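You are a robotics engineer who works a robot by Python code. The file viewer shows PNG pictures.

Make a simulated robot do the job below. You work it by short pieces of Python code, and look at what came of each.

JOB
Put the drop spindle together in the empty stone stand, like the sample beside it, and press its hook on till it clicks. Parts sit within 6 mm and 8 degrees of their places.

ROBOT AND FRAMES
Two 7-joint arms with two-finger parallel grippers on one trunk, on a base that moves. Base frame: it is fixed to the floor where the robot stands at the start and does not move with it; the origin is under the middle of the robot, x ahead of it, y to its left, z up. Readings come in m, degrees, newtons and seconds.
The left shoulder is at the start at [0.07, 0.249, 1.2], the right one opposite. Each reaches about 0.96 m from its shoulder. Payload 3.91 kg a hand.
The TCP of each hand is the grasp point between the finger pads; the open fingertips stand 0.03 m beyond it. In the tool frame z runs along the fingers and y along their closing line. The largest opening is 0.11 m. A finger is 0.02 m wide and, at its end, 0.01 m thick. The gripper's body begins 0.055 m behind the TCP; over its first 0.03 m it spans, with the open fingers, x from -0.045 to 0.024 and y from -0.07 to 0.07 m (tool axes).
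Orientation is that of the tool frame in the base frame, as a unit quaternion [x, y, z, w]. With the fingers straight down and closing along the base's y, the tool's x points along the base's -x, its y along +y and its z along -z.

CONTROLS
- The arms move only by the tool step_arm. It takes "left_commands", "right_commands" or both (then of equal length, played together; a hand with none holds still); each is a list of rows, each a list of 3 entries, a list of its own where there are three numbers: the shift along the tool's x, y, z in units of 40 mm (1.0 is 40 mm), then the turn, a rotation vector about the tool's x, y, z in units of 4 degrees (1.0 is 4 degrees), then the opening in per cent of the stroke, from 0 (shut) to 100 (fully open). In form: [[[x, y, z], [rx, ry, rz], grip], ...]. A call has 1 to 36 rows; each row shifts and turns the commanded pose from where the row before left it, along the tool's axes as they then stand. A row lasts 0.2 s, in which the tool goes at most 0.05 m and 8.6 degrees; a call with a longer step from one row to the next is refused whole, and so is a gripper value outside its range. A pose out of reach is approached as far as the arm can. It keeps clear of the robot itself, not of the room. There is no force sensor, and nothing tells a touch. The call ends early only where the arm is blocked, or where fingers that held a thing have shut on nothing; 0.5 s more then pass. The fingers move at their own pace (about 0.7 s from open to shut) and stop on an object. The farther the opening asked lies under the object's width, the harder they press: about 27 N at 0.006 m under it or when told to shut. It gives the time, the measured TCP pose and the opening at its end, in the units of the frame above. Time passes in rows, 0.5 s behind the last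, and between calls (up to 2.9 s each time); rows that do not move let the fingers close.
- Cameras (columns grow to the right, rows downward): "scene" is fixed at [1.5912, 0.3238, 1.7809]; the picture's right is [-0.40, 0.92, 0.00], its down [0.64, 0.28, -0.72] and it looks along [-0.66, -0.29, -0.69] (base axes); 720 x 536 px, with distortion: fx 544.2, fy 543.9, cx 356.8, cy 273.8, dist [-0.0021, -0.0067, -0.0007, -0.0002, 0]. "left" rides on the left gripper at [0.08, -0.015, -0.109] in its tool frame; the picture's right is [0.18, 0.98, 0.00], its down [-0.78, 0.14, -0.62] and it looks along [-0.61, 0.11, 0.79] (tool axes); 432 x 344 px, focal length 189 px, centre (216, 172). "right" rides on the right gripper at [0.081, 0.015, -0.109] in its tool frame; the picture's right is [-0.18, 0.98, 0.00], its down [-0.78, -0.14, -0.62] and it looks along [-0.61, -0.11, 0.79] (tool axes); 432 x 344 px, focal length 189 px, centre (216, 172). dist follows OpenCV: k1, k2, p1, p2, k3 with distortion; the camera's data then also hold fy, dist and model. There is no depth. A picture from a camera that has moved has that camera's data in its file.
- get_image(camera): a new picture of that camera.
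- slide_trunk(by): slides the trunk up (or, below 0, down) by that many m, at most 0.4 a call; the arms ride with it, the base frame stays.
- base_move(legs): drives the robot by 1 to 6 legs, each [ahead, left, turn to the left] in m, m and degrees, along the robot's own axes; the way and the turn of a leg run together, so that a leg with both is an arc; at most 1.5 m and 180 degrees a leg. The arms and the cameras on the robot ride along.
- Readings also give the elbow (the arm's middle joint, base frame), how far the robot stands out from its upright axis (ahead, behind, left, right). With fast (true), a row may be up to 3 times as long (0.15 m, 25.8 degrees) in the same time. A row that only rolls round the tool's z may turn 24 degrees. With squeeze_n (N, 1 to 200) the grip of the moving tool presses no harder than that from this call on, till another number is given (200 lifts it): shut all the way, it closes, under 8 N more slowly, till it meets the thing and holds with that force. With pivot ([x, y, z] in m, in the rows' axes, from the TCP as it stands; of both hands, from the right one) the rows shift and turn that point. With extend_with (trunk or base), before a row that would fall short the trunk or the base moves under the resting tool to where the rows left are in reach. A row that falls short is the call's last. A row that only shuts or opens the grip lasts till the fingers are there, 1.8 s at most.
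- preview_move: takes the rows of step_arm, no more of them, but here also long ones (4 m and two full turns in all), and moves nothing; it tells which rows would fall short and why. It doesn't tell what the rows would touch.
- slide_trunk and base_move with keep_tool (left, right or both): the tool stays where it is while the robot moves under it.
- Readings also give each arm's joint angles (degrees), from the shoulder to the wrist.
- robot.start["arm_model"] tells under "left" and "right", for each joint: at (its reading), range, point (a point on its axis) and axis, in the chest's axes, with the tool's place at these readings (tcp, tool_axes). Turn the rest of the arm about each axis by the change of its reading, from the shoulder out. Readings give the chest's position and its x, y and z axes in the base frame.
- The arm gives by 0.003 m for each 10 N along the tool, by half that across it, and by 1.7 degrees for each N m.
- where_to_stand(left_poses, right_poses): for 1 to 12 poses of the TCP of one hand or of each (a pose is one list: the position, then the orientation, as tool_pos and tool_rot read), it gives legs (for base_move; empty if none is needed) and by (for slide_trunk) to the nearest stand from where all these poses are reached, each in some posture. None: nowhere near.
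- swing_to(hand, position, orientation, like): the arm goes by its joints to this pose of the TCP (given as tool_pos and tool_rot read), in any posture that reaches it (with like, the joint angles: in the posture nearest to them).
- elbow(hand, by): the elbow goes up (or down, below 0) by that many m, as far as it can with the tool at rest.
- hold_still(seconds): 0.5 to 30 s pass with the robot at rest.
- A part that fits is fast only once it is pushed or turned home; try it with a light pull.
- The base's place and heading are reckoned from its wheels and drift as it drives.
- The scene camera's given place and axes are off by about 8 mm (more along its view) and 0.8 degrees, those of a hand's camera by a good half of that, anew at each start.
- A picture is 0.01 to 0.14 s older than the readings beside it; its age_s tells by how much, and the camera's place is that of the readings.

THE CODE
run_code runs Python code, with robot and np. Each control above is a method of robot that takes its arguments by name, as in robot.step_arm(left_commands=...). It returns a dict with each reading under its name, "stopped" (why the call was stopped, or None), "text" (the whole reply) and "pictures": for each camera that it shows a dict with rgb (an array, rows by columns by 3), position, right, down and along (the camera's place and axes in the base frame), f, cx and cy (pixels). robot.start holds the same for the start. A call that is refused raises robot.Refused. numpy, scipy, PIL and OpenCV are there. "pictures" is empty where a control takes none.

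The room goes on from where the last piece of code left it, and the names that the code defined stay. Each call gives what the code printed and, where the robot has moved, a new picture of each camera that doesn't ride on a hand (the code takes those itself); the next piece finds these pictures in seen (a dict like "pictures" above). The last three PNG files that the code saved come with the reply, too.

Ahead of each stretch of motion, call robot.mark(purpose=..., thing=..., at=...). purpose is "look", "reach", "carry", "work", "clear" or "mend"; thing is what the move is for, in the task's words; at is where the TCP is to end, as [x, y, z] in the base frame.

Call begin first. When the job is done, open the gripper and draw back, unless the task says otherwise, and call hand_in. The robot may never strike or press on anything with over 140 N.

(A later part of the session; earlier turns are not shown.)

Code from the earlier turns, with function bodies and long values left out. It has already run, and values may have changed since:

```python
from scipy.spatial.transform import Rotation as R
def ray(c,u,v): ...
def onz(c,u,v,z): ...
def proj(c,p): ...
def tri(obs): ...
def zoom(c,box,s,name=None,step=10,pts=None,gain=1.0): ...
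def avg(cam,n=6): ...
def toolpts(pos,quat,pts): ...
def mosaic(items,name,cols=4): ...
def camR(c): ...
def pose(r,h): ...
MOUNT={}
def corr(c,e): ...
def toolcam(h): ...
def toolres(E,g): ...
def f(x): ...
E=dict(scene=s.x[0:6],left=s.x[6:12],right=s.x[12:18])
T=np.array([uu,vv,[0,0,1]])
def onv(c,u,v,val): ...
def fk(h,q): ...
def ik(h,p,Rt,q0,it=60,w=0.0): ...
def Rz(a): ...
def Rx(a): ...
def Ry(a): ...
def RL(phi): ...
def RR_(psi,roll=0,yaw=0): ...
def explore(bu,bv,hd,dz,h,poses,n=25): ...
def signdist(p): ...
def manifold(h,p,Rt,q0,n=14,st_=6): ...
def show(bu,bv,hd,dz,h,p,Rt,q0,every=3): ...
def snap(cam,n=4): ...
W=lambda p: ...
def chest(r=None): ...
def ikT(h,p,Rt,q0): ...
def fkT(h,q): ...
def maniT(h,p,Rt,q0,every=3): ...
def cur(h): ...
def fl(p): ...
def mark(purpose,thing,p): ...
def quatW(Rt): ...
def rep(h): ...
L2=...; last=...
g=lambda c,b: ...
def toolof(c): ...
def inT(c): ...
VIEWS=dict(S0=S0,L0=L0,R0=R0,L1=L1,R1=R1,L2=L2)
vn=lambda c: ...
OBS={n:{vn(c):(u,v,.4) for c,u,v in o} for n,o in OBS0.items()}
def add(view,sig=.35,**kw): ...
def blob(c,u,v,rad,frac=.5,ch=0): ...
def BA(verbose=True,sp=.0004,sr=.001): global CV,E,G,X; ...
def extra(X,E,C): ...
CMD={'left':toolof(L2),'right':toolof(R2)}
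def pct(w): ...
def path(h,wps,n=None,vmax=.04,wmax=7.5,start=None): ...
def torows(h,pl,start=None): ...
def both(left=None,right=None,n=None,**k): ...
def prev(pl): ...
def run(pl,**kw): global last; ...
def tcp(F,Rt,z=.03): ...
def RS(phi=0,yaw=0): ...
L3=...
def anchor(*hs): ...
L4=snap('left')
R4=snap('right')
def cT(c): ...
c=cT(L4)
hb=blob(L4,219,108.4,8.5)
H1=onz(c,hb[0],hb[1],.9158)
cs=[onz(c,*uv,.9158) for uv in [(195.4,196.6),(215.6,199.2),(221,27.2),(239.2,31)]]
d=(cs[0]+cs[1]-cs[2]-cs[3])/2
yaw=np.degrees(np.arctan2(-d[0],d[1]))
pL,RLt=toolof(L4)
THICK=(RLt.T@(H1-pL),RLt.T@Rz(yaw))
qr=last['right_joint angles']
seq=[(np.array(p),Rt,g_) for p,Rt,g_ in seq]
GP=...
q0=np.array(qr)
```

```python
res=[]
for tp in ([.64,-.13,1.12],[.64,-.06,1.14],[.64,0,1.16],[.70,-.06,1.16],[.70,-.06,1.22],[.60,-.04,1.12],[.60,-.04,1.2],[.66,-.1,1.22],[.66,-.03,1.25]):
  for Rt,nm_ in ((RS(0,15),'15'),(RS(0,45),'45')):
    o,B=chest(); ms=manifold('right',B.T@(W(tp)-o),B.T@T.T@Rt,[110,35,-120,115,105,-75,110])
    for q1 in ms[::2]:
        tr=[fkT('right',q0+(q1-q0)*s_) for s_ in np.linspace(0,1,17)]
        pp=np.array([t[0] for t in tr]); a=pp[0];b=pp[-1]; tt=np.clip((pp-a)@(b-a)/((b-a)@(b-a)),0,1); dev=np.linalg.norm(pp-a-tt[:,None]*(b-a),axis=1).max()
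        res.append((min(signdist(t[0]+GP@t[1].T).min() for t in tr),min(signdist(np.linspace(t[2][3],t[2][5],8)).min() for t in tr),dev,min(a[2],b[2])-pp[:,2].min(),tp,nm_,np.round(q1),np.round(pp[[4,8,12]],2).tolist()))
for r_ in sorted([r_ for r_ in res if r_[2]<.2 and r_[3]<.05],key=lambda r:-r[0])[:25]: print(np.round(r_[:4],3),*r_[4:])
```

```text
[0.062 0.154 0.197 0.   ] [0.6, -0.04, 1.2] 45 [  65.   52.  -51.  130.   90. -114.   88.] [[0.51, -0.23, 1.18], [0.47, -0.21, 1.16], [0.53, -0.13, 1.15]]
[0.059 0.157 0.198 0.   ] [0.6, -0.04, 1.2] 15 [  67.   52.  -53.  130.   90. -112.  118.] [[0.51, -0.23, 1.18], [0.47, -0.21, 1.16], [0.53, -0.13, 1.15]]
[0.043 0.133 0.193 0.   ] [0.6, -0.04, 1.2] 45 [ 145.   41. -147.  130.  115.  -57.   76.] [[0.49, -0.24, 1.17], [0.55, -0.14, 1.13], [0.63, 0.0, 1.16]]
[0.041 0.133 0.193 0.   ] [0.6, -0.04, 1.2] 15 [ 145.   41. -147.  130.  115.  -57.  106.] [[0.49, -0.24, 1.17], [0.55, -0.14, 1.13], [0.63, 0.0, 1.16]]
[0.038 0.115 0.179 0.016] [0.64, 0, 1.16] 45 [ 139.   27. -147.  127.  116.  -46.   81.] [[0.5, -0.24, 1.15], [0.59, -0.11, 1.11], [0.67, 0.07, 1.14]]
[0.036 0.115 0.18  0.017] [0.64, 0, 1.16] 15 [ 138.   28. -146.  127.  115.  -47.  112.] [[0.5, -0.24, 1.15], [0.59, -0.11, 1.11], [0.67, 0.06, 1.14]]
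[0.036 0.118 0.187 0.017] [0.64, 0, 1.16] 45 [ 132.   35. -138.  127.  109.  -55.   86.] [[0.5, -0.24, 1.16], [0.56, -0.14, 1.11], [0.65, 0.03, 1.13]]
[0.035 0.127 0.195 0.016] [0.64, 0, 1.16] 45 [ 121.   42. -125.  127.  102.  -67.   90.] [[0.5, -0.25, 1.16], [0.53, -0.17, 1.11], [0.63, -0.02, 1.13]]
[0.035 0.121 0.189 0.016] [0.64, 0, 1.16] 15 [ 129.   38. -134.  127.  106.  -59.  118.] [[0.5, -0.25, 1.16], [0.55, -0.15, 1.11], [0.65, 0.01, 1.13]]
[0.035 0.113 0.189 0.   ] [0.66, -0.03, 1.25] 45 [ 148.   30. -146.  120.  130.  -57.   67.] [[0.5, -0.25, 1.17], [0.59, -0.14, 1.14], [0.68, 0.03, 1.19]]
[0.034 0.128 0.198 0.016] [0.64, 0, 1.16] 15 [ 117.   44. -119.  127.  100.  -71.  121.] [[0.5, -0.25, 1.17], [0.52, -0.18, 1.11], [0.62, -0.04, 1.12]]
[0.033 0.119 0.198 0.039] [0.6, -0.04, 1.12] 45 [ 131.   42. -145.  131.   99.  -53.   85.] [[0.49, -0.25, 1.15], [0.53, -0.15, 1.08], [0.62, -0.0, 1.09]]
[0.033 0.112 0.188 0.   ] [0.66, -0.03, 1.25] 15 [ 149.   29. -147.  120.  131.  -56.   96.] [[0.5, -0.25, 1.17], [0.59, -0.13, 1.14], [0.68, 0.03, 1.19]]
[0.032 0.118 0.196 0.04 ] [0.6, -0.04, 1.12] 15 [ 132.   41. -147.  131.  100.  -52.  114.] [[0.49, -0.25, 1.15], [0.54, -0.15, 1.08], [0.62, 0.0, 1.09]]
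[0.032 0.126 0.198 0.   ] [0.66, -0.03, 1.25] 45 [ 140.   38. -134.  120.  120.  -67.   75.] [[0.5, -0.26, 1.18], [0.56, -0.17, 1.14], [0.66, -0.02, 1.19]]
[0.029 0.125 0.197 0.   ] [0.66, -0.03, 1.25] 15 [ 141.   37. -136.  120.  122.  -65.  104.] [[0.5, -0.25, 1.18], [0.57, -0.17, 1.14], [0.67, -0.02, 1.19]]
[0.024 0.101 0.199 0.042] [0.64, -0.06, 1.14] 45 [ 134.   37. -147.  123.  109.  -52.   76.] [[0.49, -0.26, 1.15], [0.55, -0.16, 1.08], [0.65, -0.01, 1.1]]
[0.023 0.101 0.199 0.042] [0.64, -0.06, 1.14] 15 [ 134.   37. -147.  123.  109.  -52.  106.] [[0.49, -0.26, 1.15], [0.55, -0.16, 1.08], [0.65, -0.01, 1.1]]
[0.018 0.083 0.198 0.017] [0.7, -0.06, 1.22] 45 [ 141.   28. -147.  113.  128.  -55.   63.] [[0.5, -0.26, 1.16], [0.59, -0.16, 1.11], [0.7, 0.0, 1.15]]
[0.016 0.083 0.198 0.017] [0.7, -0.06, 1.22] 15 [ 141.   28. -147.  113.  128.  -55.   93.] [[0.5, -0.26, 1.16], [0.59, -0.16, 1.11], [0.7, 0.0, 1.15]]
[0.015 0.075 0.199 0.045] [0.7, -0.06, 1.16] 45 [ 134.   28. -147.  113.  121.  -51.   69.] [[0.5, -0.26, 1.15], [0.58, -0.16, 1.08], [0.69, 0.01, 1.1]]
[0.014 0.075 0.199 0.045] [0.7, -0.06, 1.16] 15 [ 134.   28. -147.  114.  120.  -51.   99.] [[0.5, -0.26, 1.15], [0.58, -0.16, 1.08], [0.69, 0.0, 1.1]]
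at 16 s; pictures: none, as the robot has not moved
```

```python
res=[]
for sp in ([.58,-.05,1.16],[.56,-.06,1.15],[.6,-.02,1.18]):
  qs=q0.copy()
  for s_ in np.linspace(0,1,8)[1:]: qs,e=ikT('right',CMD['right'][0]*(1-s_)+np.array(sp)*s_,RS(0,15),qs)
  print(sp,np.round(qs),e)
  for tp in ([.64,-.06,1.12],[.68,-.07,1.13],[.72,-.08,1.12],[.66,-.05,1.17]):
    Rt=RS(0,10); o,B=chest(); ms=manifold('right',B.T@(W(tp)-o),B.T@T.T@Rt,[110,35,-120,115,105,-75,110])
    for q1 in ms[::2]:
        tr=[fkT('right',qs+(q1-qs)*s_) for s_ in np.linspace(0,1,17)]
        pp=np.array([t[0] for t in tr]); a=pp[0];b=pp[-1]; tt=np.clip((pp-a)@(b-a)/((b-a)@(b-a)),0,1); dev=np.linalg.norm(pp-a-tt[:,None]*(b-a),axis=1).max()
        res.append((min(signdist(t[0]+GP@t[1].T).min() for t in tr),min(signdist(np.linspace(t[2][3],t[2][5],8)).min() for t in tr),dev,min(a[2],b[2])-pp[:,2].min(),sp,tp,np.round(q1),np.round(pp[[4,8,12]],2).tolist()))
for r_ in sorted([r_ for r_ in res if r_[2]<.19 and r_[3]<.045 and -125<r_[6][2]<-70],key=lambda r:-r[0])[:40]: print(np.round(r_[:4],3),*r_[4:])
```

```text
[0.58, -0.05, 1.16] [-39. 136.  30. 133. 106. -54. 109.] 7.293891515011501e-07
[0.56, -0.06, 1.15] [-37. 133.  27. 135. 103. -54. 108.] 4.776391972890782e-07
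[0.6, -0.02, 1.18] [-39. 141.  35. 132. 111. -55. 112.] 1.4887692934255114e-06
[0.102 0.168 0.137 0.023] [0.56, -0.06, 1.15] [0.66, -0.05, 1.17] [ 118.   47. -120.  121.  102.  -73.  116.] [[0.49, -0.17, 1.17], [0.53, -0.14, 1.13], [0.62, -0.05, 1.13]]
[0.1   0.165 0.144 0.022] [0.56, -0.06, 1.15] [0.64, -0.06, 1.12] [ 108.   52. -116.  123.   93.  -74.  117.] [[0.49, -0.17, 1.17], [0.51, -0.15, 1.12], [0.59, -0.07, 1.1]]
[0.096 0.172 0.144 0.022] [0.56, -0.06, 1.15] [0.66, -0.05, 1.17] [ 104.   51. -104.  121.   96.  -83.  118.] [[0.49, -0.17, 1.18], [0.51, -0.16, 1.14], [0.6, -0.09, 1.13]]
[0.095 0.166 0.149 0.022] [0.56, -0.06, 1.15] [0.64, -0.06, 1.12] [  94.   55. -100.  123.   88.  -83.  117.] [[0.49, -0.17, 1.17], [0.49, -0.17, 1.12], [0.57, -0.1, 1.1]]
[0.095 0.173 0.147 0.021] [0.56, -0.06, 1.15] [0.66, -0.05, 1.17] [ 91.  52. -87. 121.  92. -92. 118.] [[0.49, -0.17, 1.18], [0.5, -0.17, 1.14], [0.58, -0.11, 1.13]]
[0.094 0.165 0.152 0.021] [0.56, -0.06, 1.15] [0.64, -0.06, 1.12] [ 80.  55. -83. 123.  84. -92. 117.] [[0.49, -0.17, 1.17], [0.48, -0.18, 1.13], [0.56, -0.12, 1.1]]
[0.093 0.152 0.15  0.022] [0.56, -0.06, 1.15] [0.66, -0.05, 1.17] [  77.   50.  -71.  121.   87. -102.  118.] [[0.5, -0.17, 1.18], [0.49, -0.18, 1.14], [0.57, -0.12, 1.13]]
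[0.092 0.167 0.165 0.027] [0.58, -0.05, 1.16] [0.66, -0.05, 1.17] [ 118.   47. -120.  121.  102.  -73.  116.] [[0.5, -0.18, 1.19], [0.52, -0.15, 1.14], [0.62, -0.06, 1.14]]
[0.089 0.17  0.17  0.026] [0.58, -0.05, 1.16] [0.66, -0.05, 1.17] [ 104.   51. -104.  121.   96.  -83.  118.] [[0.5, -0.18, 1.19], [0.51, -0.17, 1.15], [0.6, -0.09, 1.14]]
[0.089 0.161 0.171 0.019] [0.58, -0.05, 1.16] [0.64, -0.06, 1.12] [ 108.   52. -116.  123.   93.  -74.  117.] [[0.49, -0.18, 1.18], [0.5, -0.16, 1.13], [0.59, -0.08, 1.1]]
[0.087 0.145 0.145 0.033] [0.56, -0.06, 1.15] [0.68, -0.07, 1.13] [ 113.   46. -122.  116.   98.  -70.  113.] [[0.49, -0.18, 1.17], [0.53, -0.16, 1.11], [0.63, -0.07, 1.1]]
[0.087 0.164 0.177 0.018] [0.58, -0.05, 1.16] [0.64, -0.06, 1.12] [  94.   55. -100.  123.   88.  -83.  117.] [[0.5, -0.18, 1.19], [0.49, -0.18, 1.13], [0.57, -0.11, 1.1]]
[0.086 0.173 0.174 0.026] [0.58, -0.05, 1.16] [0.66, -0.05, 1.17] [ 91.  52. -87. 121.  92. -92. 118.] [[0.5, -0.18, 1.19], [0.5, -0.18, 1.15], [0.58, -0.11, 1.13]]
[0.086 0.152 0.175 0.027] [0.58, -0.05, 1.16] [0.66, -0.05, 1.17] [  77.   50.  -71.  121.   87. -102.  118.] [[0.5, -0.18, 1.19], [0.49, -0.19, 1.16], [0.57, -0.13, 1.13]]
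[0.085 0.165 0.178 0.018] [0.58, -0.05, 1.16] [0.64, -0.06, 1.12] [ 80.  55. -83. 123.  84. -92. 117.] [[0.5, -0.18, 1.19], [0.48, -0.19, 1.14], [0.56, -0.13, 1.1]]
[0.083 0.147 0.153 0.032] [0.56, -0.06, 1.15] [0.68, -0.07, 1.13] [ 100.   50. -106.  116.   93.  -80.  114.] [[0.49, -0.18, 1.17], [0.51, -0.18, 1.12], [0.61, -0.1, 1.1]]
[0.079 0.149 0.159 0.031] [0.56, -0.06, 1.15] [0.68, -0.07, 1.13] [ 87.  51. -89. 116.  87. -89. 114.] [[0.49, -0.18, 1.17], [0.5, -0.19, 1.12], [0.59, -0.13, 1.1]]
[0.079 0.142 0.173 0.029] [0.58, -0.05, 1.16] [0.68, -0.07, 1.13] [ 113.   46. -122.  116.   98.  -70.  113.] [[0.5, -0.19, 1.18], [0.52, -0.17, 1.12], [0.63, -0.08, 1.1]]
[0.076 0.138 0.162 0.032] [0.56, -0.06, 1.15] [0.68, -0.07, 1.13] [ 73.  49. -73. 116.  82. -99. 113.] [[0.5, -0.18, 1.17], [0.49, -0.2, 1.13], [0.58, -0.14, 1.1]]
[0.073 0.144 0.181 0.028] [0.58, -0.05, 1.16] [0.68, -0.07, 1.13] [ 100.   50. -106.  116.   93.  -80.  114.] [[0.5, -0.19, 1.19], [0.51, -0.19, 1.13], [0.61, -0.11, 1.1]]
[0.07  0.122 0.154 0.04 ] [0.56, -0.06, 1.15] [0.72, -0.08, 1.12] [ 110.   42. -121.  108.   99.  -69.  110.] [[0.5, -0.19, 1.16], [0.54, -0.17, 1.1], [0.65, -0.08, 1.08]]
[0.069 0.148 0.186 0.028] [0.58, -0.05, 1.16] [0.68, -0.07, 1.13] [ 87.  51. -89. 116.  87. -89. 114.] [[0.5, -0.19, 1.19], [0.5, -0.2, 1.14], [0.59, -0.13, 1.1]]
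[0.067 0.138 0.189 0.028] [0.58, -0.05, 1.16] [0.68, -0.07, 1.13] [ 73.  49. -73. 116.  82. -99. 113.] [[0.51, -0.19, 1.19], [0.49, -0.21, 1.14], [0.58, -0.15, 1.1]]
[0.063 0.122 0.164 0.038] [0.56, -0.06, 1.15] [0.72, -0.08, 1.12] [  98.   45. -105.  108.   93.  -79.  111.] [[0.5, -0.2, 1.17], [0.52, -0.19, 1.11], [0.63, -0.12, 1.08]]
[0.06  0.117 0.182 0.035] [0.58, -0.05, 1.16] [0.72, -0.08, 1.12] [ 110.   42. -121.  108.   99.  -69.  110.] [[0.5, -0.2, 1.18], [0.53, -0.18, 1.11], [0.65, -0.09, 1.09]]
[0.058 0.124 0.172 0.037] [0.56, -0.06, 1.15] [0.72, -0.08, 1.12] [ 85.  46. -88. 108.  86. -89. 111.] [[0.5, -0.2, 1.17], [0.51, -0.21, 1.11], [0.61, -0.14, 1.08]]
[0.056 0.125 0.178 0.037] [0.56, -0.06, 1.15] [0.72, -0.08, 1.12] [ 72.  45. -72. 108.  80. -99. 110.] [[0.5, -0.2, 1.17], [0.5, -0.22, 1.12], [0.6, -0.16, 1.08]]
at 16 s; pictures: none, as the robot has not moved
```

```python
def Lfor(hole,yaw=0,Robj=None):
    Rt=(Rz(yaw) if Robj is None else Robj)@THICK[1].T; return np.array(hole,float)-Rt@THICK[0],Rt
p0,R0_=CMD['left']; pw,Rw=Lfor([.89,.065,1.04],0)
pl=both(left=[(p0+[0,.003,.05],R0_,0),(p0+[.02,.08,.10],R0_,0),(pw,Rw,0)],right=[([.565,-.05,1.155],RS(0,15),pct(.04))])
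mark('carry','thick arm of the spindle',pw)
if prev(pl) and run(pl):
    L5=snap('left'); zoom(L5,(0,0,432,240),3,'a.png',step=20)
    qs=np.array(last['right_joint angles']); tp=[.66,-.05,1.16]; q1,e=ikT('right',tp,RS(0,10),[104,51,-104,121,96,-83,118])
    tr=[fkT('right',qs+(q1-qs)*s_) for s_ in np.linspace(0,1,17)]; cl_=min(signdist(t[0]+GP@t[1].T).min() for t in tr); print(q1,e,cl_)
    if cl_>.08:
        mark('reach','shaft of the spindle',tp)
        last=robot.swing_to(hand='right',position=fl(W(tp)),orientation=quatW(RS(0,10)),like=fl(q1)); CMD['right']=(np.array(tp),RS(0,10)); rep('right'); print(last['t'])
        R5=snap('right'); print(toolof(R5)); zoom(R5,(0,0,432,240),3,'b.png',step=20)
        prev(dict(right=seq))
```

```text
preview 11 every row is in reach
left p [0.8884 0.1125 1.0468] x [ 0.0037 -0.7151  0.699 ] z [ 0.0096 -0.699  -0.7151] w 0.0246 q [77.8, 39.7, -98.5, 107.2, -118.2, 34.3, 19.3] el [0.93  0.607 1.272] stopped None trunk 1.3403
   cam-cmd mm [-0.5  2.4  1.9] deg [ 0.19 -0.02  0.02] read-cmd [-1.1  2.8  1.1]
right p [ 0.5646 -0.0501  1.1558] x [-0.261   0.9653 -0.0014] z [-0.001  -0.0017 -1.    ] w 0.0409 q [-38.2, 133.3, 29.9, 135.6, 103.5, -56.0, 110.7] el [ 0.297 -0.211  1.554] stopped None trunk 1.3403
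   cam-cmd mm [-1.2  0.2  0.2] deg [-0.04  0.1   0.09] read-cmd [-0.4 -0.1  0.8]
[ 103.2831   51.2156 -104.3773  120.8659   95.1663  -82.2089  117.4646] 8.253823750398549e-05 0.10195403473001548
right p [ 0.6598 -0.0491  1.1609] x [-0.1755  0.9845  0.0014] z [ 0.0011  0.0017 -1.    ] w 0.0409 q [100.1, 51.2, -100.3, 121.4, 94.0, -84.4, 118.6] el [ 0.356 -0.262  1.386] stopped None trunk 1.3414
25.3
(array([ 0.6586, -0.0498,  1.1594]), array([[-0.1751,  0.9846,  0.0023],
       [ 0.9846,  0.1751,  0.0039],
       [ 0.0035,  0.003 , -1.    ]]))
preview 8 every row is in reach
at 25 s; pictures: scene, a.png, b.png
```

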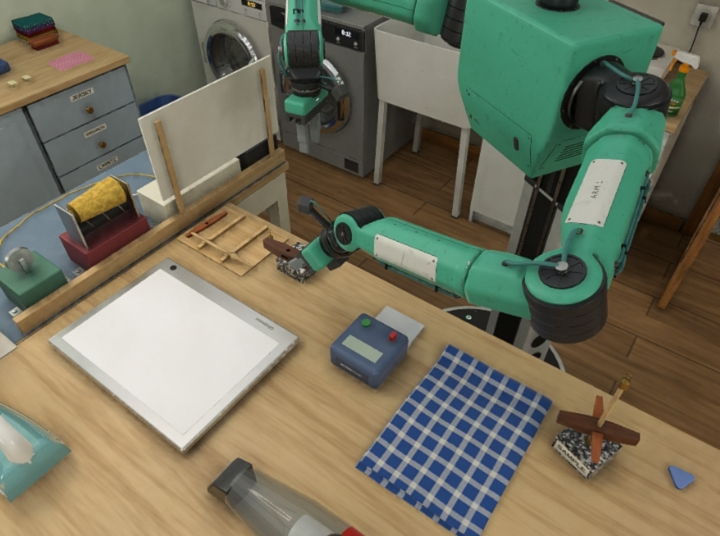

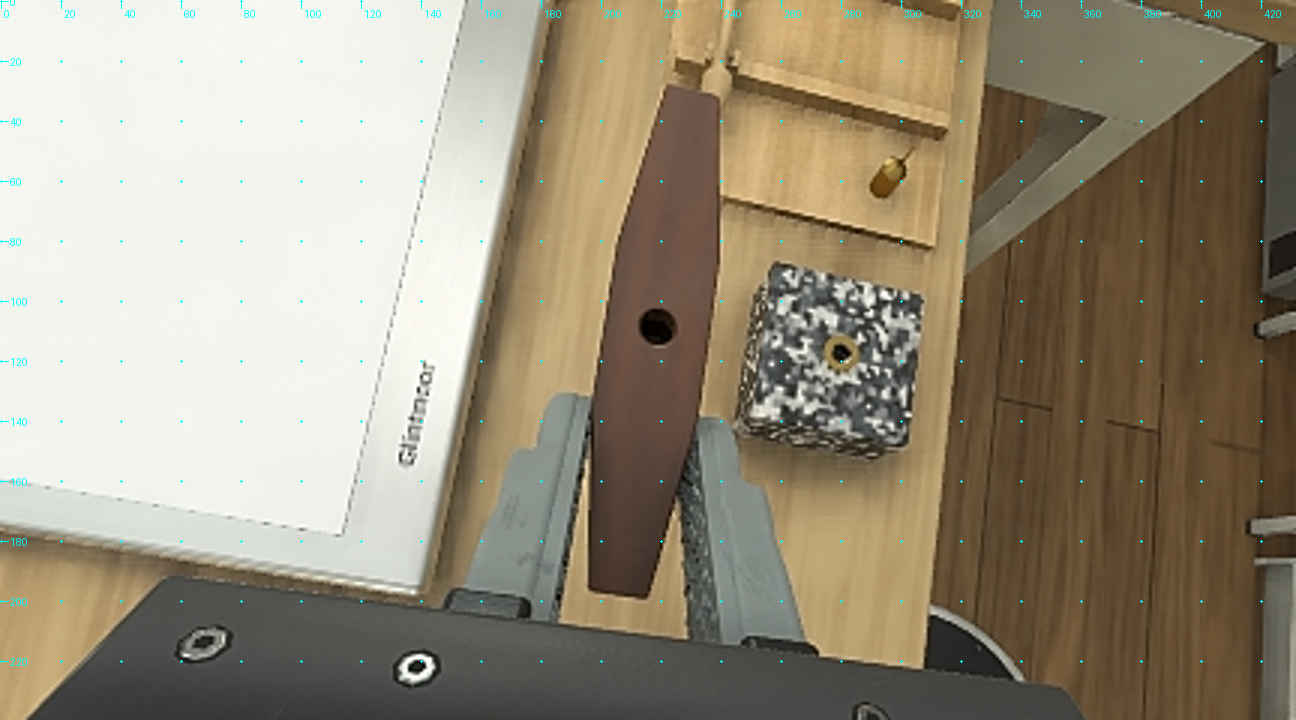

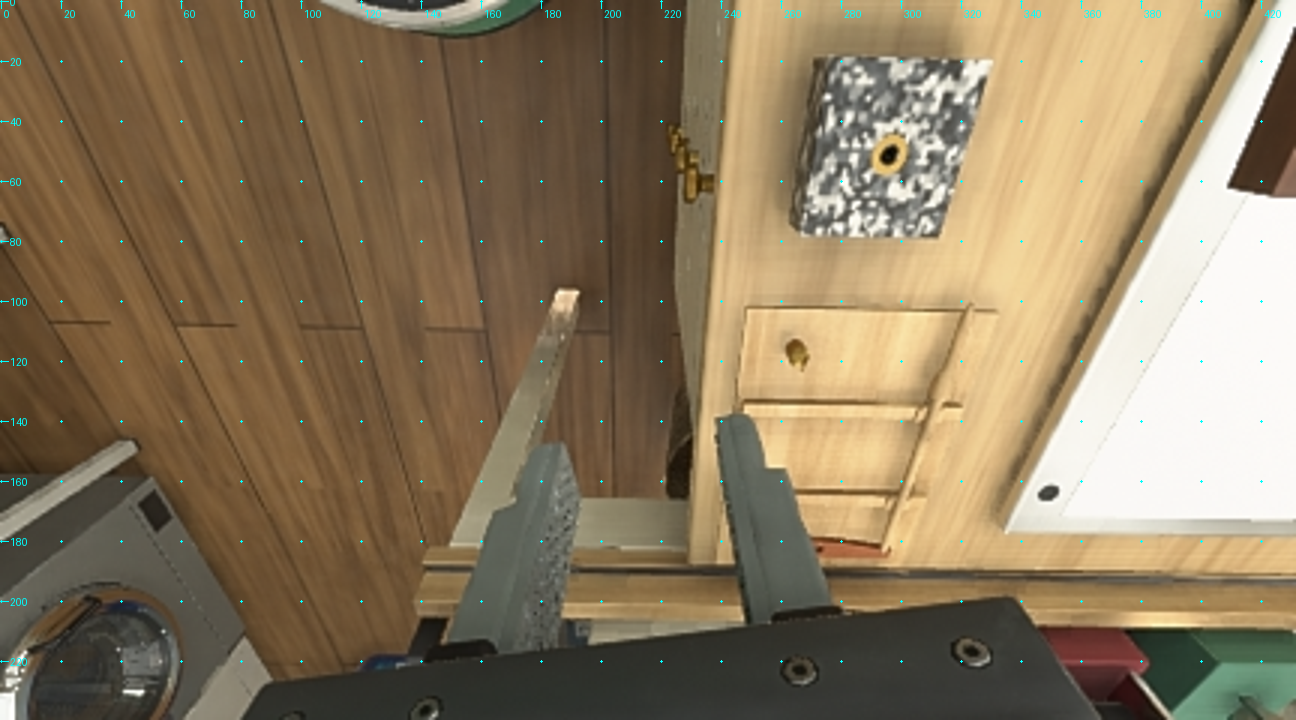

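```python
VIEWS.update(L5=L5,R5=R5)
RGs=RS(0,-1.05); pgs=np.array([.8657,-.195,.9178])
pl=both(right=[([.77,-.155,1.08],RS(0,4),pct(.036)),(pgs+[0,0,.045],RGs,pct(.036))])
mark('reach','shaft of the spindle',pgs+[0,0,.045])
if prev(pl) and run(pl):
    R6=snap('right'); VIEWS['R6']=R6; zoom(R6,(0,0,432,240),3,'a.png',step=20)
    zoom(R6,(150,0,300,215),6,'b.png')
    mosaic([(L5,280,117,14,11,1),(L5,311,81,14,11,1),(L5,256,87,14,11,1),(L5,297,57,14,11,1),(R5,296,51,14,11,1),(R5,249,103,14,11,1),(R5,326,103,14,11,1),(R5,264,117,14,11,1)],'c.png')
```

```text
preview 10 every row is in reach
right p [ 0.8662 -0.1955  0.9608] x [0.015  0.9999 0.0028] z [-0.0003  0.0028 -1.    ] w 0.035 q [80.9, 26.2, -103.7, 59.7, 91.8, -70.3, 94.2] el [ 0.513 -0.192  1.276] stopped None trunk 1.3403
   cam-cmd mm [ 1.4  1.4 -2.1] deg [ 0.21 -0.11  0.2 ] read-cmd [ 0.5 -0.5 -2. ]
at 28 s; pictures: scene, a.png, b.png, c.png
```

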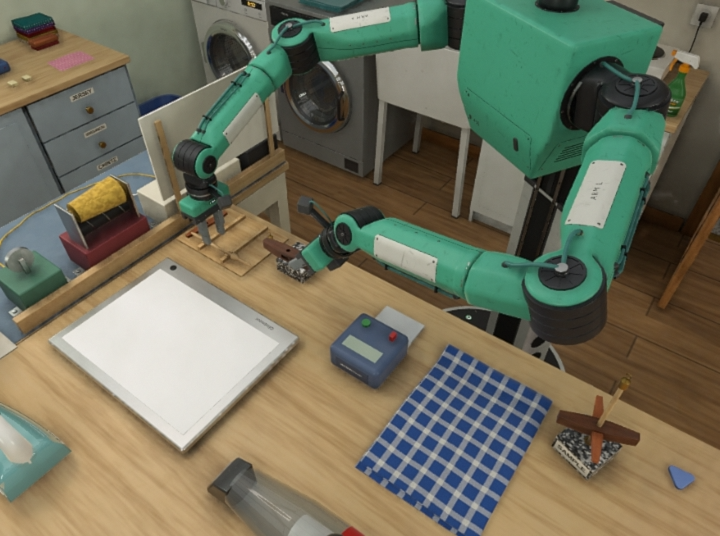

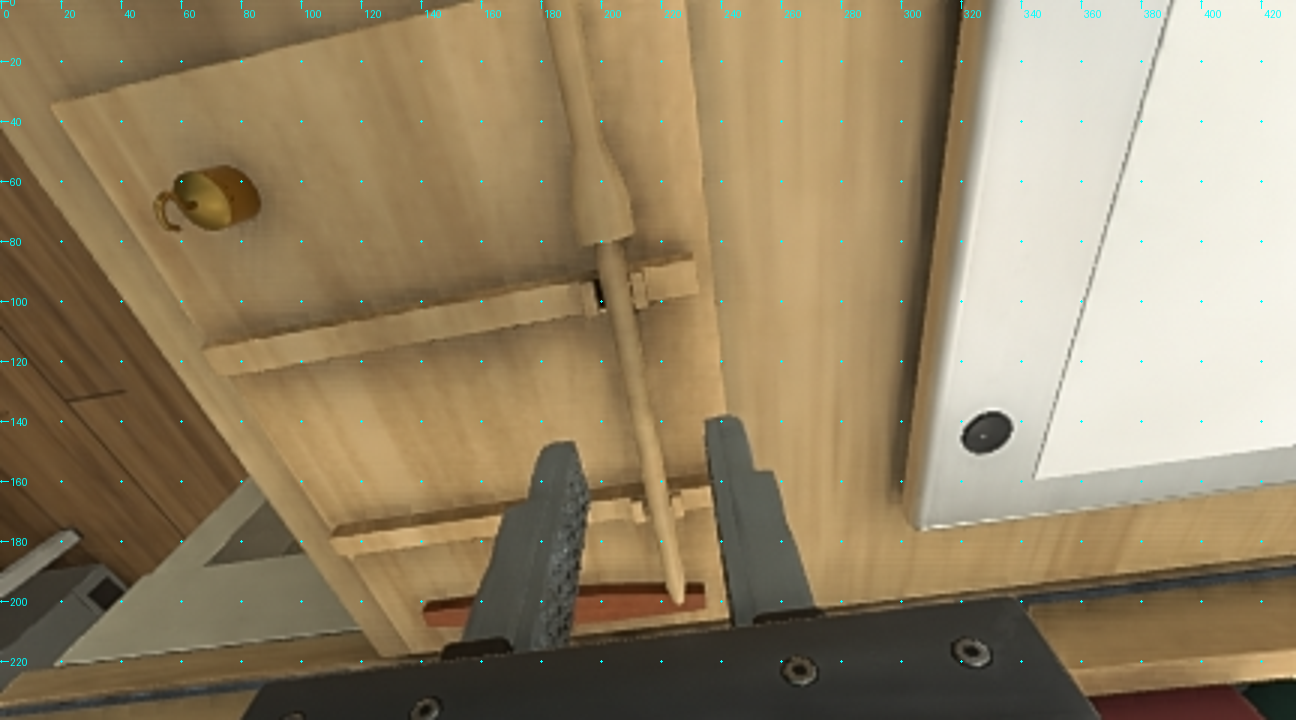

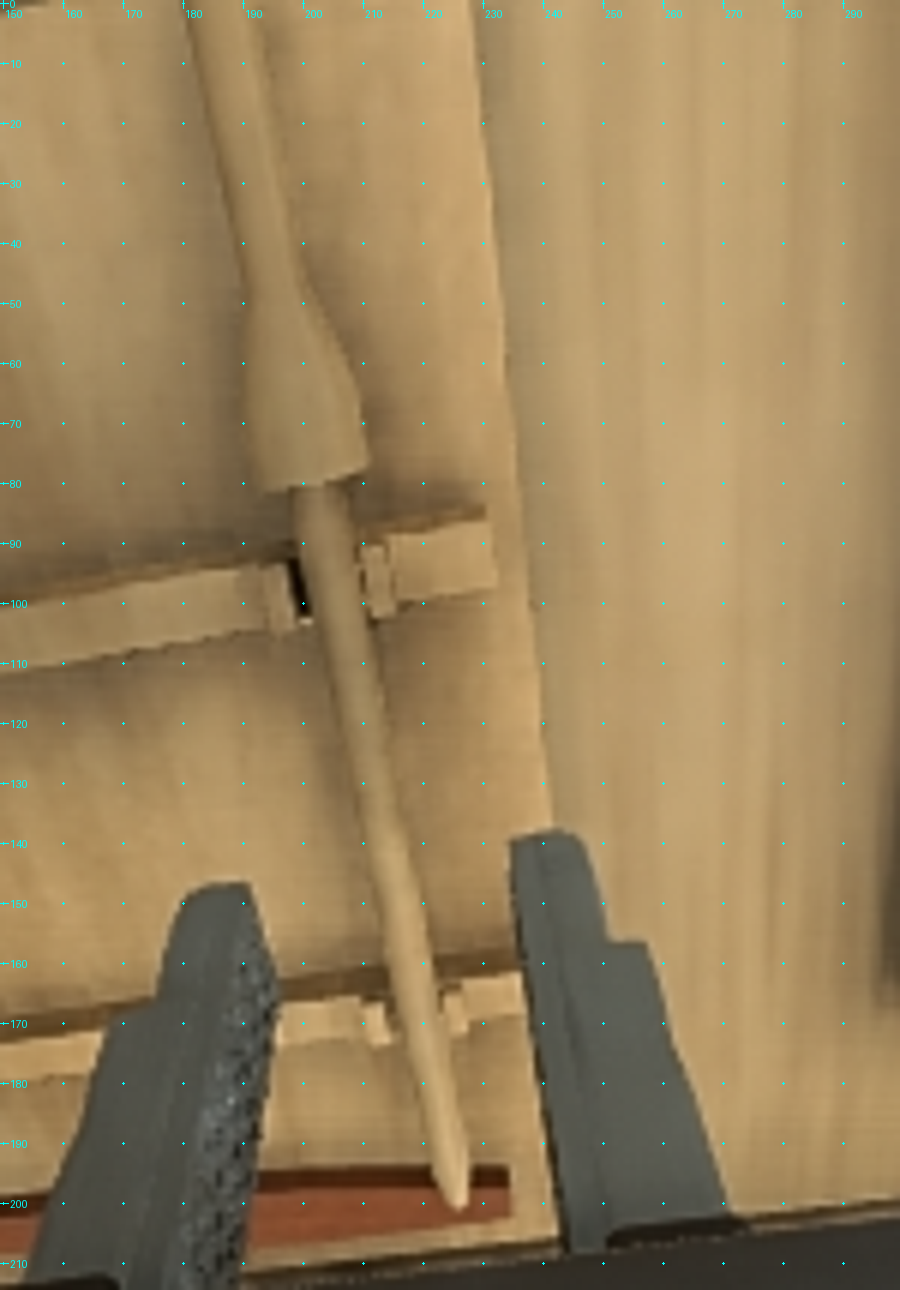

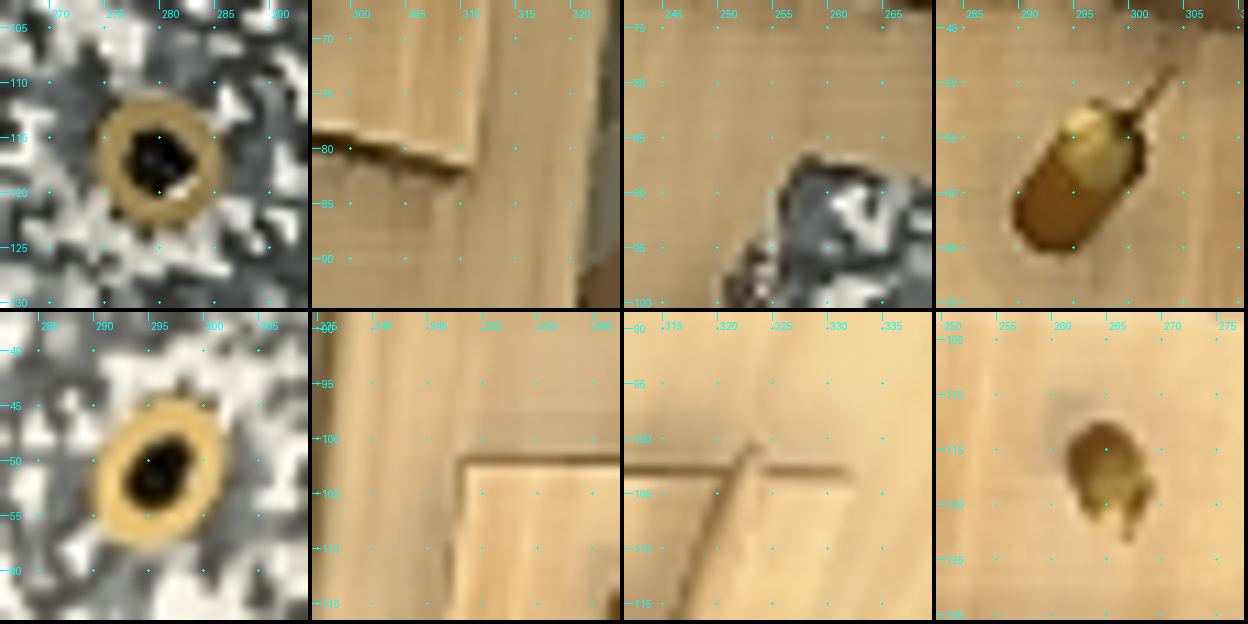

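```python
add('L5',stand=(279.9,117.2,.2),trayA=(311.4,81.7),st4=(256.5,86.6,.5))
add('R5',stand=blob(R5,296,51,5),trayA=(248.6,102.5),trayB=(332.3,103.6),dot=blob(R5,349,163.7,5.5),stip=(323.8,101,.6))
add('L2',stip=(171.7,122,.5)); add('L1',stip=(153.3,89.3,.8))
add('R6',dot=blob(R6,328.6,143.3,11),trayA=(16.8,34.6,.7),railb2=(230.8,85.6),stop=(225.8,201,.6),rail2=(71.5,120.2,.7),rail1=(112,181.5,.7))
BA(False)
for n in ['stand','thinhole','dot','n1','n2','rail1','rail2','railb1','railb2','trayA','trayB','stop','stip']: print(n,X[n],{k:np.round(proj(CV[k],X[n])-o[:2],1).tolist() for k,o in OBS[n].items()})
c=cT(R6)
for uv in [(180.3,2),(192.2,0),(192.7,81.3),(210.6,77.8),(206.7,125),(214.8,124),(219,180),(225.2,179.3)]: print(onz(c,*uv,.8978))
print(toolof(R6))
```

```text
blob 295.98 51.23 d 5.94
blob 349.08 163.96 d 5.94
blob 328.59 143.84 d 14.52
cost 60.127964785906975 165 {'scene': array([ 0.0053,  0.001 , -0.0124, -0.0106,  0.0076, -0.0001]), 'left': array([ 0.0034, -0.0006,  0.0115, -0.0021, -0.0019, -0.0061]), 'right': array([ 0.0018, -0.0038, -0.0014,  0.0027, -0.0023, -0.0018])} [ 0.0096  0.0292  0.0228 -0.0634  0.0456  0.025 ] [-0.0043  0.007  -0.0167]
sd [0.0002 0.0004 0.0006 0.0012 0.0011 0.0008 0.0002 0.0005 0.0006 0.0014
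 0.001  0.0009]
stand [0.7887 0.0038 0.9141] {'S0': [0.0, 0.0], 'L1': [0.0, -0.1], 'R1': [-0.0, -0.0], 'L2': [-0.0, -0.1], 'L5': [0.0, 0.1], 'R5': [0.1, 0.0]}
thinhole [ 0.8096 -0.2905  0.8925] {'S0': [0.1, 0.3], 'L1': [0.1, 0.2], 'R1': [-0.1, -0.2], 'L3': [-0.0, 0.0], 'R3': [0.1, -0.1], 'L4': [0.1, -0.1]}
dot [ 0.9782 -0.2249  0.9005] {'S0': [-0.0, -0.1], 'L0': [-0.1, 0.0], 'L2': [-0.0, 0.0], 'L3': [-0.0, 0.1], 'R3': [-0.1, 0.1], 'R5': [0.0, 0.0], 'R6': [-0.0, -0.0]}
n1 [ 0.7442 -0.2887  0.8922] {'L3': [-0.0, 0.2], 'L2': [-0.2, -0.2], 'L1': [-0.4, -0.6], 'L4': [0.0, -0.0]}
n2 [ 0.7449 -0.2806  0.8914] {'L3': [0.2, -0.0], 'L2': [0.1, -0.3], 'L4': [-0.2, 0.2]}
rail1 [ 0.7263 -0.2369  0.8906] {'L3': [0.1, -0.4], 'L2': [-0.4, 0.6], 'L4': [-0.2, 0.1], 'R6': [-0.6, 0.7]}
rail2 [ 0.7301 -0.155   0.8922] {'L2': [-0.1, 0.3], 'L3': [-0.4, -0.2], 'R3': [-0.0, -0.4], 'L4': [0.0, -0.3], 'R6': [-1.1, 0.4]}
railb1 [ 0.888  -0.2337  0.8936] {'L3': [0.0, 0.1], 'L2': [0.3, 0.4], 'L4': [-0.1, -0.3]}
railb2 [ 0.8895 -0.1528  0.8956] {'L3': [-0.0, 0.4], 'L2': [0.3, -0.1], 'R6': [0.3, 0.2]}
trayA [ 0.727  -0.0851  0.8835] {'S0': [-0.0, -0.0], 'L0': [-0.2, -0.2], 'L1': [-0.1, 0.2], 'R1': [0.0, 0.2], 'L2': [0.0, -0.0], 'R3': [-0.2, -0.0], 'L5': [-0.5, 0.1], 'R5': [0.1, -0.2], 'R6': [-0.6, 0.2]}
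trayB [ 0.8951 -0.0882  0.8841] {'S0': [0.1, 0.0], 'L2': [-0.0, 0.0], 'R5': [-0.0, 0.1]}
stop [ 0.8632 -0.2881  0.8994] {'L3': [0.4, -0.1], 'L1': [0.2, 0.5], 'S0': [0.5, -0.2], 'R6': [0.4, -0.2]}
stip [ 0.8677 -0.0776  0.8987] {'R5': [-0.0, -0.4], 'L2': [-0.0, -0.3], 'L1': [0.3, -0.4]}
[ 0.8637 -0.0928  0.8978]
[ 0.8719 -0.0934  0.8978]
[ 0.8588 -0.1421  0.8978]
[ 0.874  -0.1424  0.8978]
[ 0.8617 -0.1821  0.8978]
[ 0.8695 -0.1826  0.8978]
[ 0.8607 -0.2521  0.8978]
[ 0.868  -0.2524  0.8978]
(array([ 0.8671, -0.1936,  0.9607]), array([[ 0.0148,  0.9999,  0.0019],
       [ 0.9999, -0.0148,  0.0037],
       [ 0.0037,  0.0019, -1.    ]]))
at 28 s; pictures: none, as the robot has not moved
```

```python
def actual(h): return toolof(snap(h,1))
def aim(h,p,Rt,g_=None,k=1.0):
    pa,Ra=actual(h); pc,Rc=CMD[h]
    return (np.array(p,float)-k*(pa-pc), R.from_rotvec(-k*R.from_matrix(Ra@Rc.T).as_rotvec()).as_matrix()@Rt, g_)
RGs=RS(0,-1.2); pgs=np.array([.8654,-.196,.9182])
w=aim('right',pgs,RGs,pct(.028),k=.8)
pl=both(right=[w],vmax=.02); pl['right'].append((w[0],w[1],0))
mark('reach','shaft of the spindle',pgs)
run(pl); R7=snap('right'); print(toolof(R7))
zoom(R7,(130,0,300,215),6,'b.png'); zoom(R7,(0,0,432,240),3,'a.png',step=20)
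```

```text
right p [ 0.8647 -0.1982  0.9192] x [ 0.0165  0.9998 -0.006 ] z [-0.0022 -0.0059 -1.    ] w 0.0062 q [77.0, 24.5, -103.4, 55.5, 90.1, -67.8, 92.8] el [ 0.52  -0.182  1.25 ] stopped None trunk 1.3402
   cam-cmd mm [ 0.3 -1.3 -1.1] deg [-0.17  0.02  0.25] read-cmd [ 0.4 -1.  -0.7]
(array([ 0.8646, -0.1985,  0.9188]), array([[ 0.0194,  0.9998, -0.0018],
       [ 0.9998, -0.0194, -0.0058],
       [-0.0059, -0.0017, -1.    ]]))
at 30 s; pictures: scene, b.png, a.png
```

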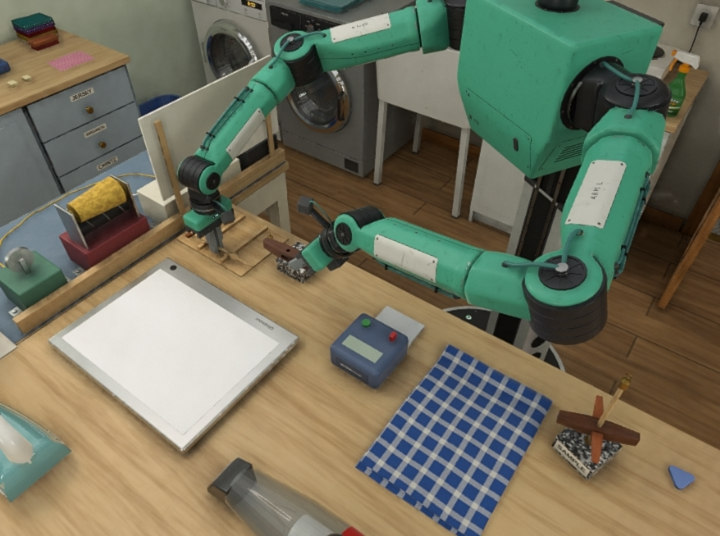

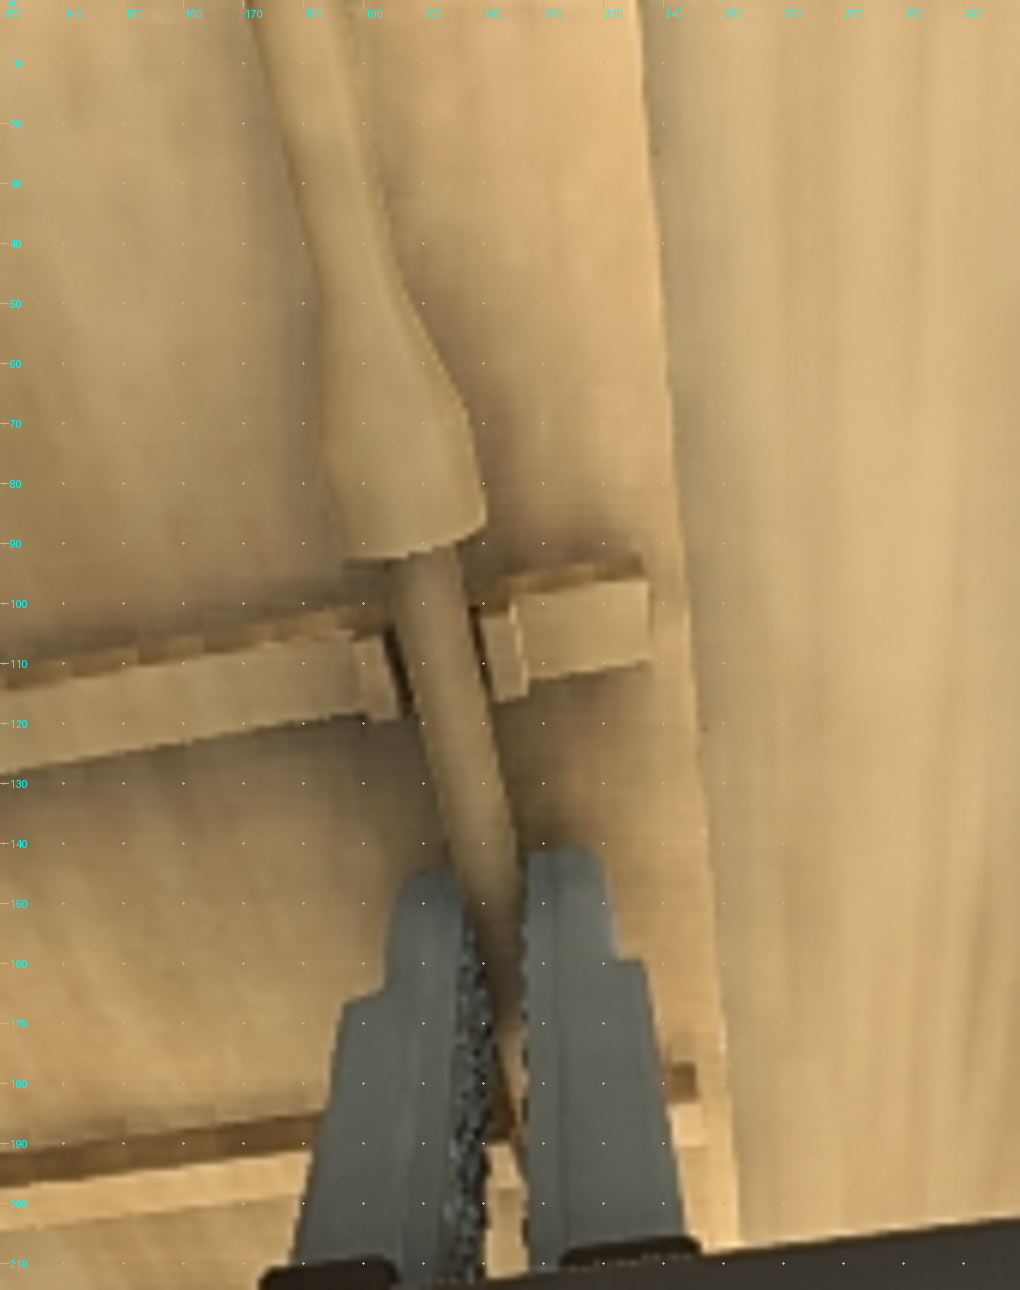

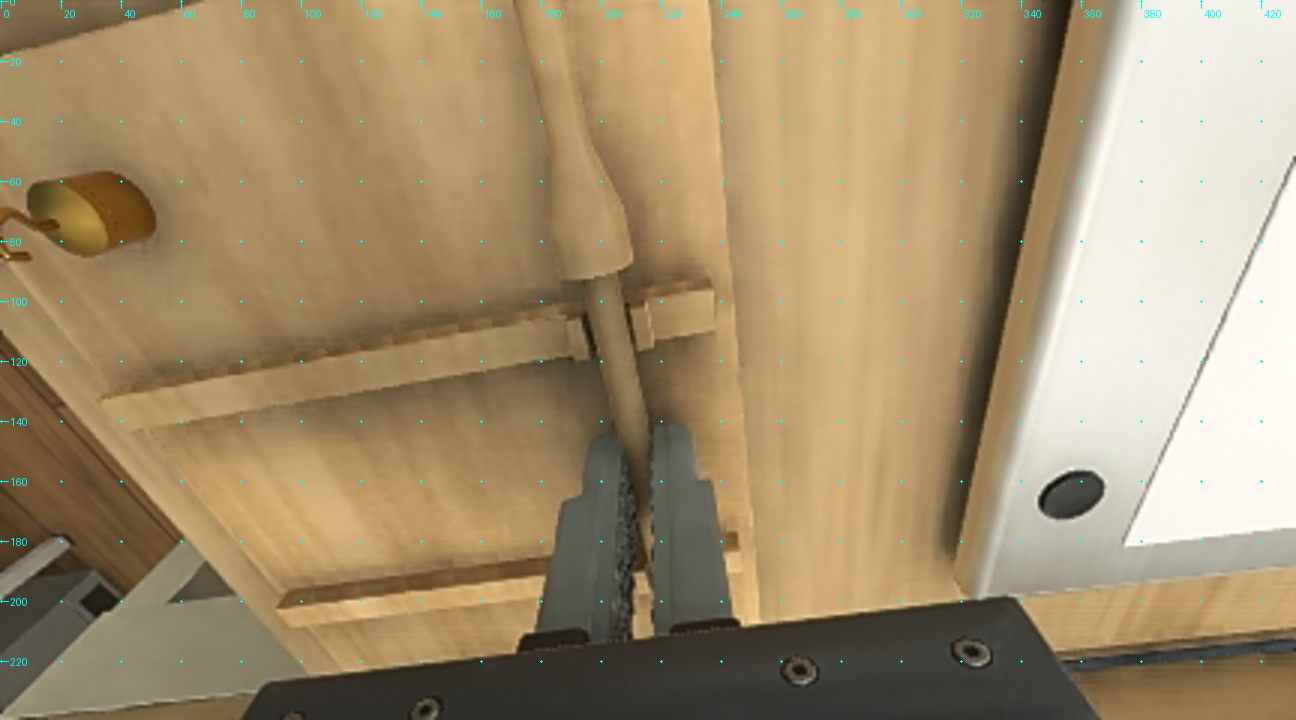

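```python
c=cT(R7); pR,RRt=toolof(R7)
a=(onz(c,171.3,1,.898)+onz(c,187.7,0,.898))/2; b=(onz(c,186.5,92.3,.898)+onz(c,210.8,86.5,.898))/2; e=(onz(c,203.3,136,.898)+onz(c,214.3,134,.898))/2
print(a,b,e,[RRt.T@(x-pR) for x in (a,b,e)])
dirn=(a-e)/np.linalg.norm(a-e); tipw=b+dirn*.0645
SH_tip=RRt.T@(tipw-pR); SH_dir=RRt.T@dirn; print(SH_tip,SH_dir)
def align(a,b):
    v=np.cross(a,b); return R.from_rotvec(v/np.linalg.norm(v)*np.arctan2(np.linalg.norm(v),a@b)).as_matrix()
Rst=RR_(90,0,-5); Rst=align(Rst@SH_dir,np.array([0,0,-1.]))@Rst
ST=X['stand'].copy(); pab=ST+[0,0,.012]-Rst@SH_tip
p0,R0_=CMD['right']
sl=lambda A,B,t: A@R.from_rotvec(t*R.from_matrix(A.T@B).as_rotvec()).as_matrix()
pl=both(right=[(p0+[0,0,.035],R0_,0),([.825,-.15,1.03],sl(R0_,Rst,.4),0),(pab+[0,-.012,.02],sl(R0_,Rst,.97),0),(pab,Rst,0)])
q=np.array(last['right_joint angles'])
for p,Rt,g_ in pl['right']:
    q,e_=ikT('right',p,Rt,q); pts=fkT('right',q)[2]
    print(np.round(p+Rt@SH_tip,3),np.round(p+Rt@(SH_tip-.211*SH_dir),3),'cam',np.round(p+Rt@MOUNT['right'][0],3),np.round(q),np.round(pts[3],2),round(signdist(np.linspace(pts[3],pts[5],8)).min(),3))
ok=prev(pl)
```

```text
[ 0.8668 -0.1017  0.898 ] [ 0.8655 -0.1447  0.898 ] [ 0.8648 -0.1775  0.898 ] [array([0.0969, 0.0003, 0.0202]), array([ 0.0539, -0.0002,  0.0205]), array([ 0.0211, -0.0002,  0.0207])]
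[0.1184 0.0003 0.0201] [ 1.      0.0069 -0.0059]
[ 0.867 -0.079  0.916] [ 0.861 -0.29   0.916] cam [ 0.881 -0.117  1.046] [  78.   25. -103.   56.   91.  -69.   93.] [ 0.52 -0.18  1.26] 0.133
[ 0.866 -0.079  0.937] [ 0.863 -0.29   0.941] cam [ 0.877 -0.114  1.067] [  80.   27. -103.   60.   90.  -69.   94.] [ 0.51 -0.19  1.27] 0.137
[ 0.857 -0.079  0.946] [ 0.868 -0.289  0.966] cam [ 0.861 -0.103  1.079] [  83.   30. -105.   68.   84.  -66.   97.] [ 0.5  -0.2   1.29] 0.142
[ 0.846 -0.077  0.951] [ 0.87  -0.283  0.989] cam [ 0.843 -0.091  1.086] [  85.   33. -107.   76.   78.  -63.  100.] [ 0.48 -0.22  1.3 ] 0.148
[ 0.834 -0.074  0.953] [ 0.87  -0.274  1.009] cam [ 0.822 -0.078  1.088] [  87.   35. -109.   83.   70.  -60.  104.] [ 0.47 -0.22  1.32] 0.152
[ 0.823 -0.07   0.954] [ 0.868 -0.263  1.028] cam [ 0.802 -0.065  1.087] [  88.   37. -110.   90.   62.  -59.  108.] [ 0.45 -0.23  1.32] 0.155
[ 0.812 -0.067  0.952] [ 0.865 -0.249  1.044] cam [ 0.781 -0.053  1.083] [  89.   39. -112.   96.   53.  -57.  112.] [ 0.44 -0.24  1.33] 0.155
[ 0.804 -0.064  0.95 ] [ 0.862 -0.235  1.06 ] cam [ 0.762 -0.043  1.077] [  89.   41. -113.  101.   43.  -57.  115.] [ 0.43 -0.24  1.33] 0.154
[ 0.797 -0.062  0.948] [ 0.859 -0.219  1.074] cam [ 0.745 -0.034  1.07 ] [  89.   42. -114.  105.   34.  -57.  118.] [ 0.42 -0.24  1.33] 0.152
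[ 0.79  -0.059  0.946] [ 0.854 -0.201  1.089] cam [ 0.728 -0.026  1.061] [  88.   44. -115.  109.   24.  -58.  121.] [ 0.41 -0.25  1.32] 0.149
[ 0.784 -0.055  0.944] [ 0.847 -0.18   1.102] cam [ 0.712 -0.018  1.052] [  86.   45. -116.  113.   14.  -60.  122.] [ 0.4  -0.25  1.32] 0.146
[ 0.779 -0.049  0.943] [ 0.839 -0.158  1.114] cam [ 0.697 -0.01   1.043] [  85.   46. -116.  116.    4.  -61.  124.] [ 0.4  -0.25  1.31] 0.143
[ 0.775 -0.043  0.943] [ 0.83  -0.134  1.126] cam [ 0.683 -0.002  1.033] [  83.   46. -117.  119.   -5.  -63.  124.] [ 0.39 -0.25  1.3 ] 0.141
[ 0.773 -0.036  0.943] [ 0.821 -0.108  1.136] cam [0.672 0.005 1.024] [  82.   46. -119.  120.  -15.  -64.  124.] [ 0.39 -0.25  1.29] 0.139
[ 0.773 -0.028  0.943] [ 0.811 -0.082  1.144] cam [0.664 0.011 1.013] [  80.   46. -120.  122.  -24.  -65.  124.] [ 0.39 -0.25  1.28] 0.138
[ 0.776 -0.019  0.944] [ 0.803 -0.055  1.15 ] cam [0.659 0.017 1.003] [  79.   46. -121.  122.  -32.  -67.  124.] [ 0.39 -0.25  1.27] 0.134
[ 0.781 -0.01   0.945] [ 0.795 -0.027  1.155] cam [0.658 0.022 0.993] [  77.   45. -123.  122.  -41.  -67.  123.] [ 0.4  -0.25  1.27] 0.129
[ 0.786 -0.002  0.942] [ 0.791 -0.007  1.152] cam [0.66  0.026 0.982] [  76.   43. -124.  120.  -47.  -68.  123.] [ 0.4  -0.24  1.26] 0.124
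[0.789 0.004 0.926] [0.789 0.004 1.137] cam [0.661 0.03  0.963] [  74.   42. -125.  118.  -51.  -69.  124.] [ 0.41 -0.24  1.25] 0.119
preview 19 every row is in reach
at 30 s; pictures: scene
```

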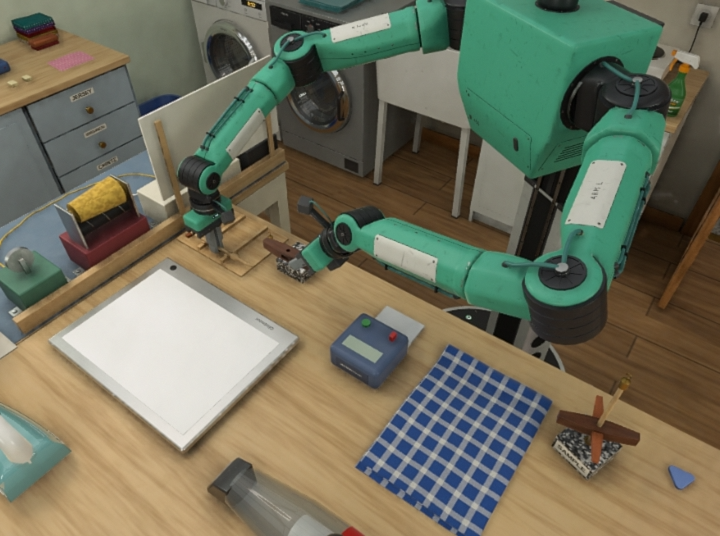

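```python
mark('carry','shaft of the spindle',pab)
run(pl); R8=snap('right');L8=snap('left');S8=snap('scene')
pR,RRt=toolof(R8); pts=np.array([pR+RRt@(SH_tip-s_*SH_dir) for s_ in (0,.02,.0645,.1,.211)]+[ST]); print(pts)
zoom(L8,(230,20,400,160),7,'a.png',pts=proj(cT(L8),pts)); zoom(R8,(130,0,300,215),5,'b.png',pts=proj(cT(R8),pts))
zoom(S8,(250,150,350,290),7,'c.png',pts=proj(CV['S0'],pts))
```

```text
right p [0.767  0.0061 1.0437] x [ 0.0018 -0.0056 -1.    ] z [ 0.9961 -0.0878  0.0023] w 0.0062 q [73.3, 41.9, -123.4, 118.6, -50.2, -68.7, 122.4] el [ 0.402 -0.239  1.241] stopped None trunk 1.3396
   cam-cmd mm [-0.8 -1.5  0.2] deg [0.17 0.22 0.08] read-cmd [-1.  -0.1 -0.7]
[[0.7874 0.0027 0.9263]
 [0.7875 0.0026 0.9463]
 [0.7876 0.0025 0.9908]
 [0.7878 0.0024 1.0263]
 [0.7882 0.0021 1.1373]
 [0.7887 0.0038 0.9141]]
at 35 s; pictures: scene, a.png, b.png, c.png
```

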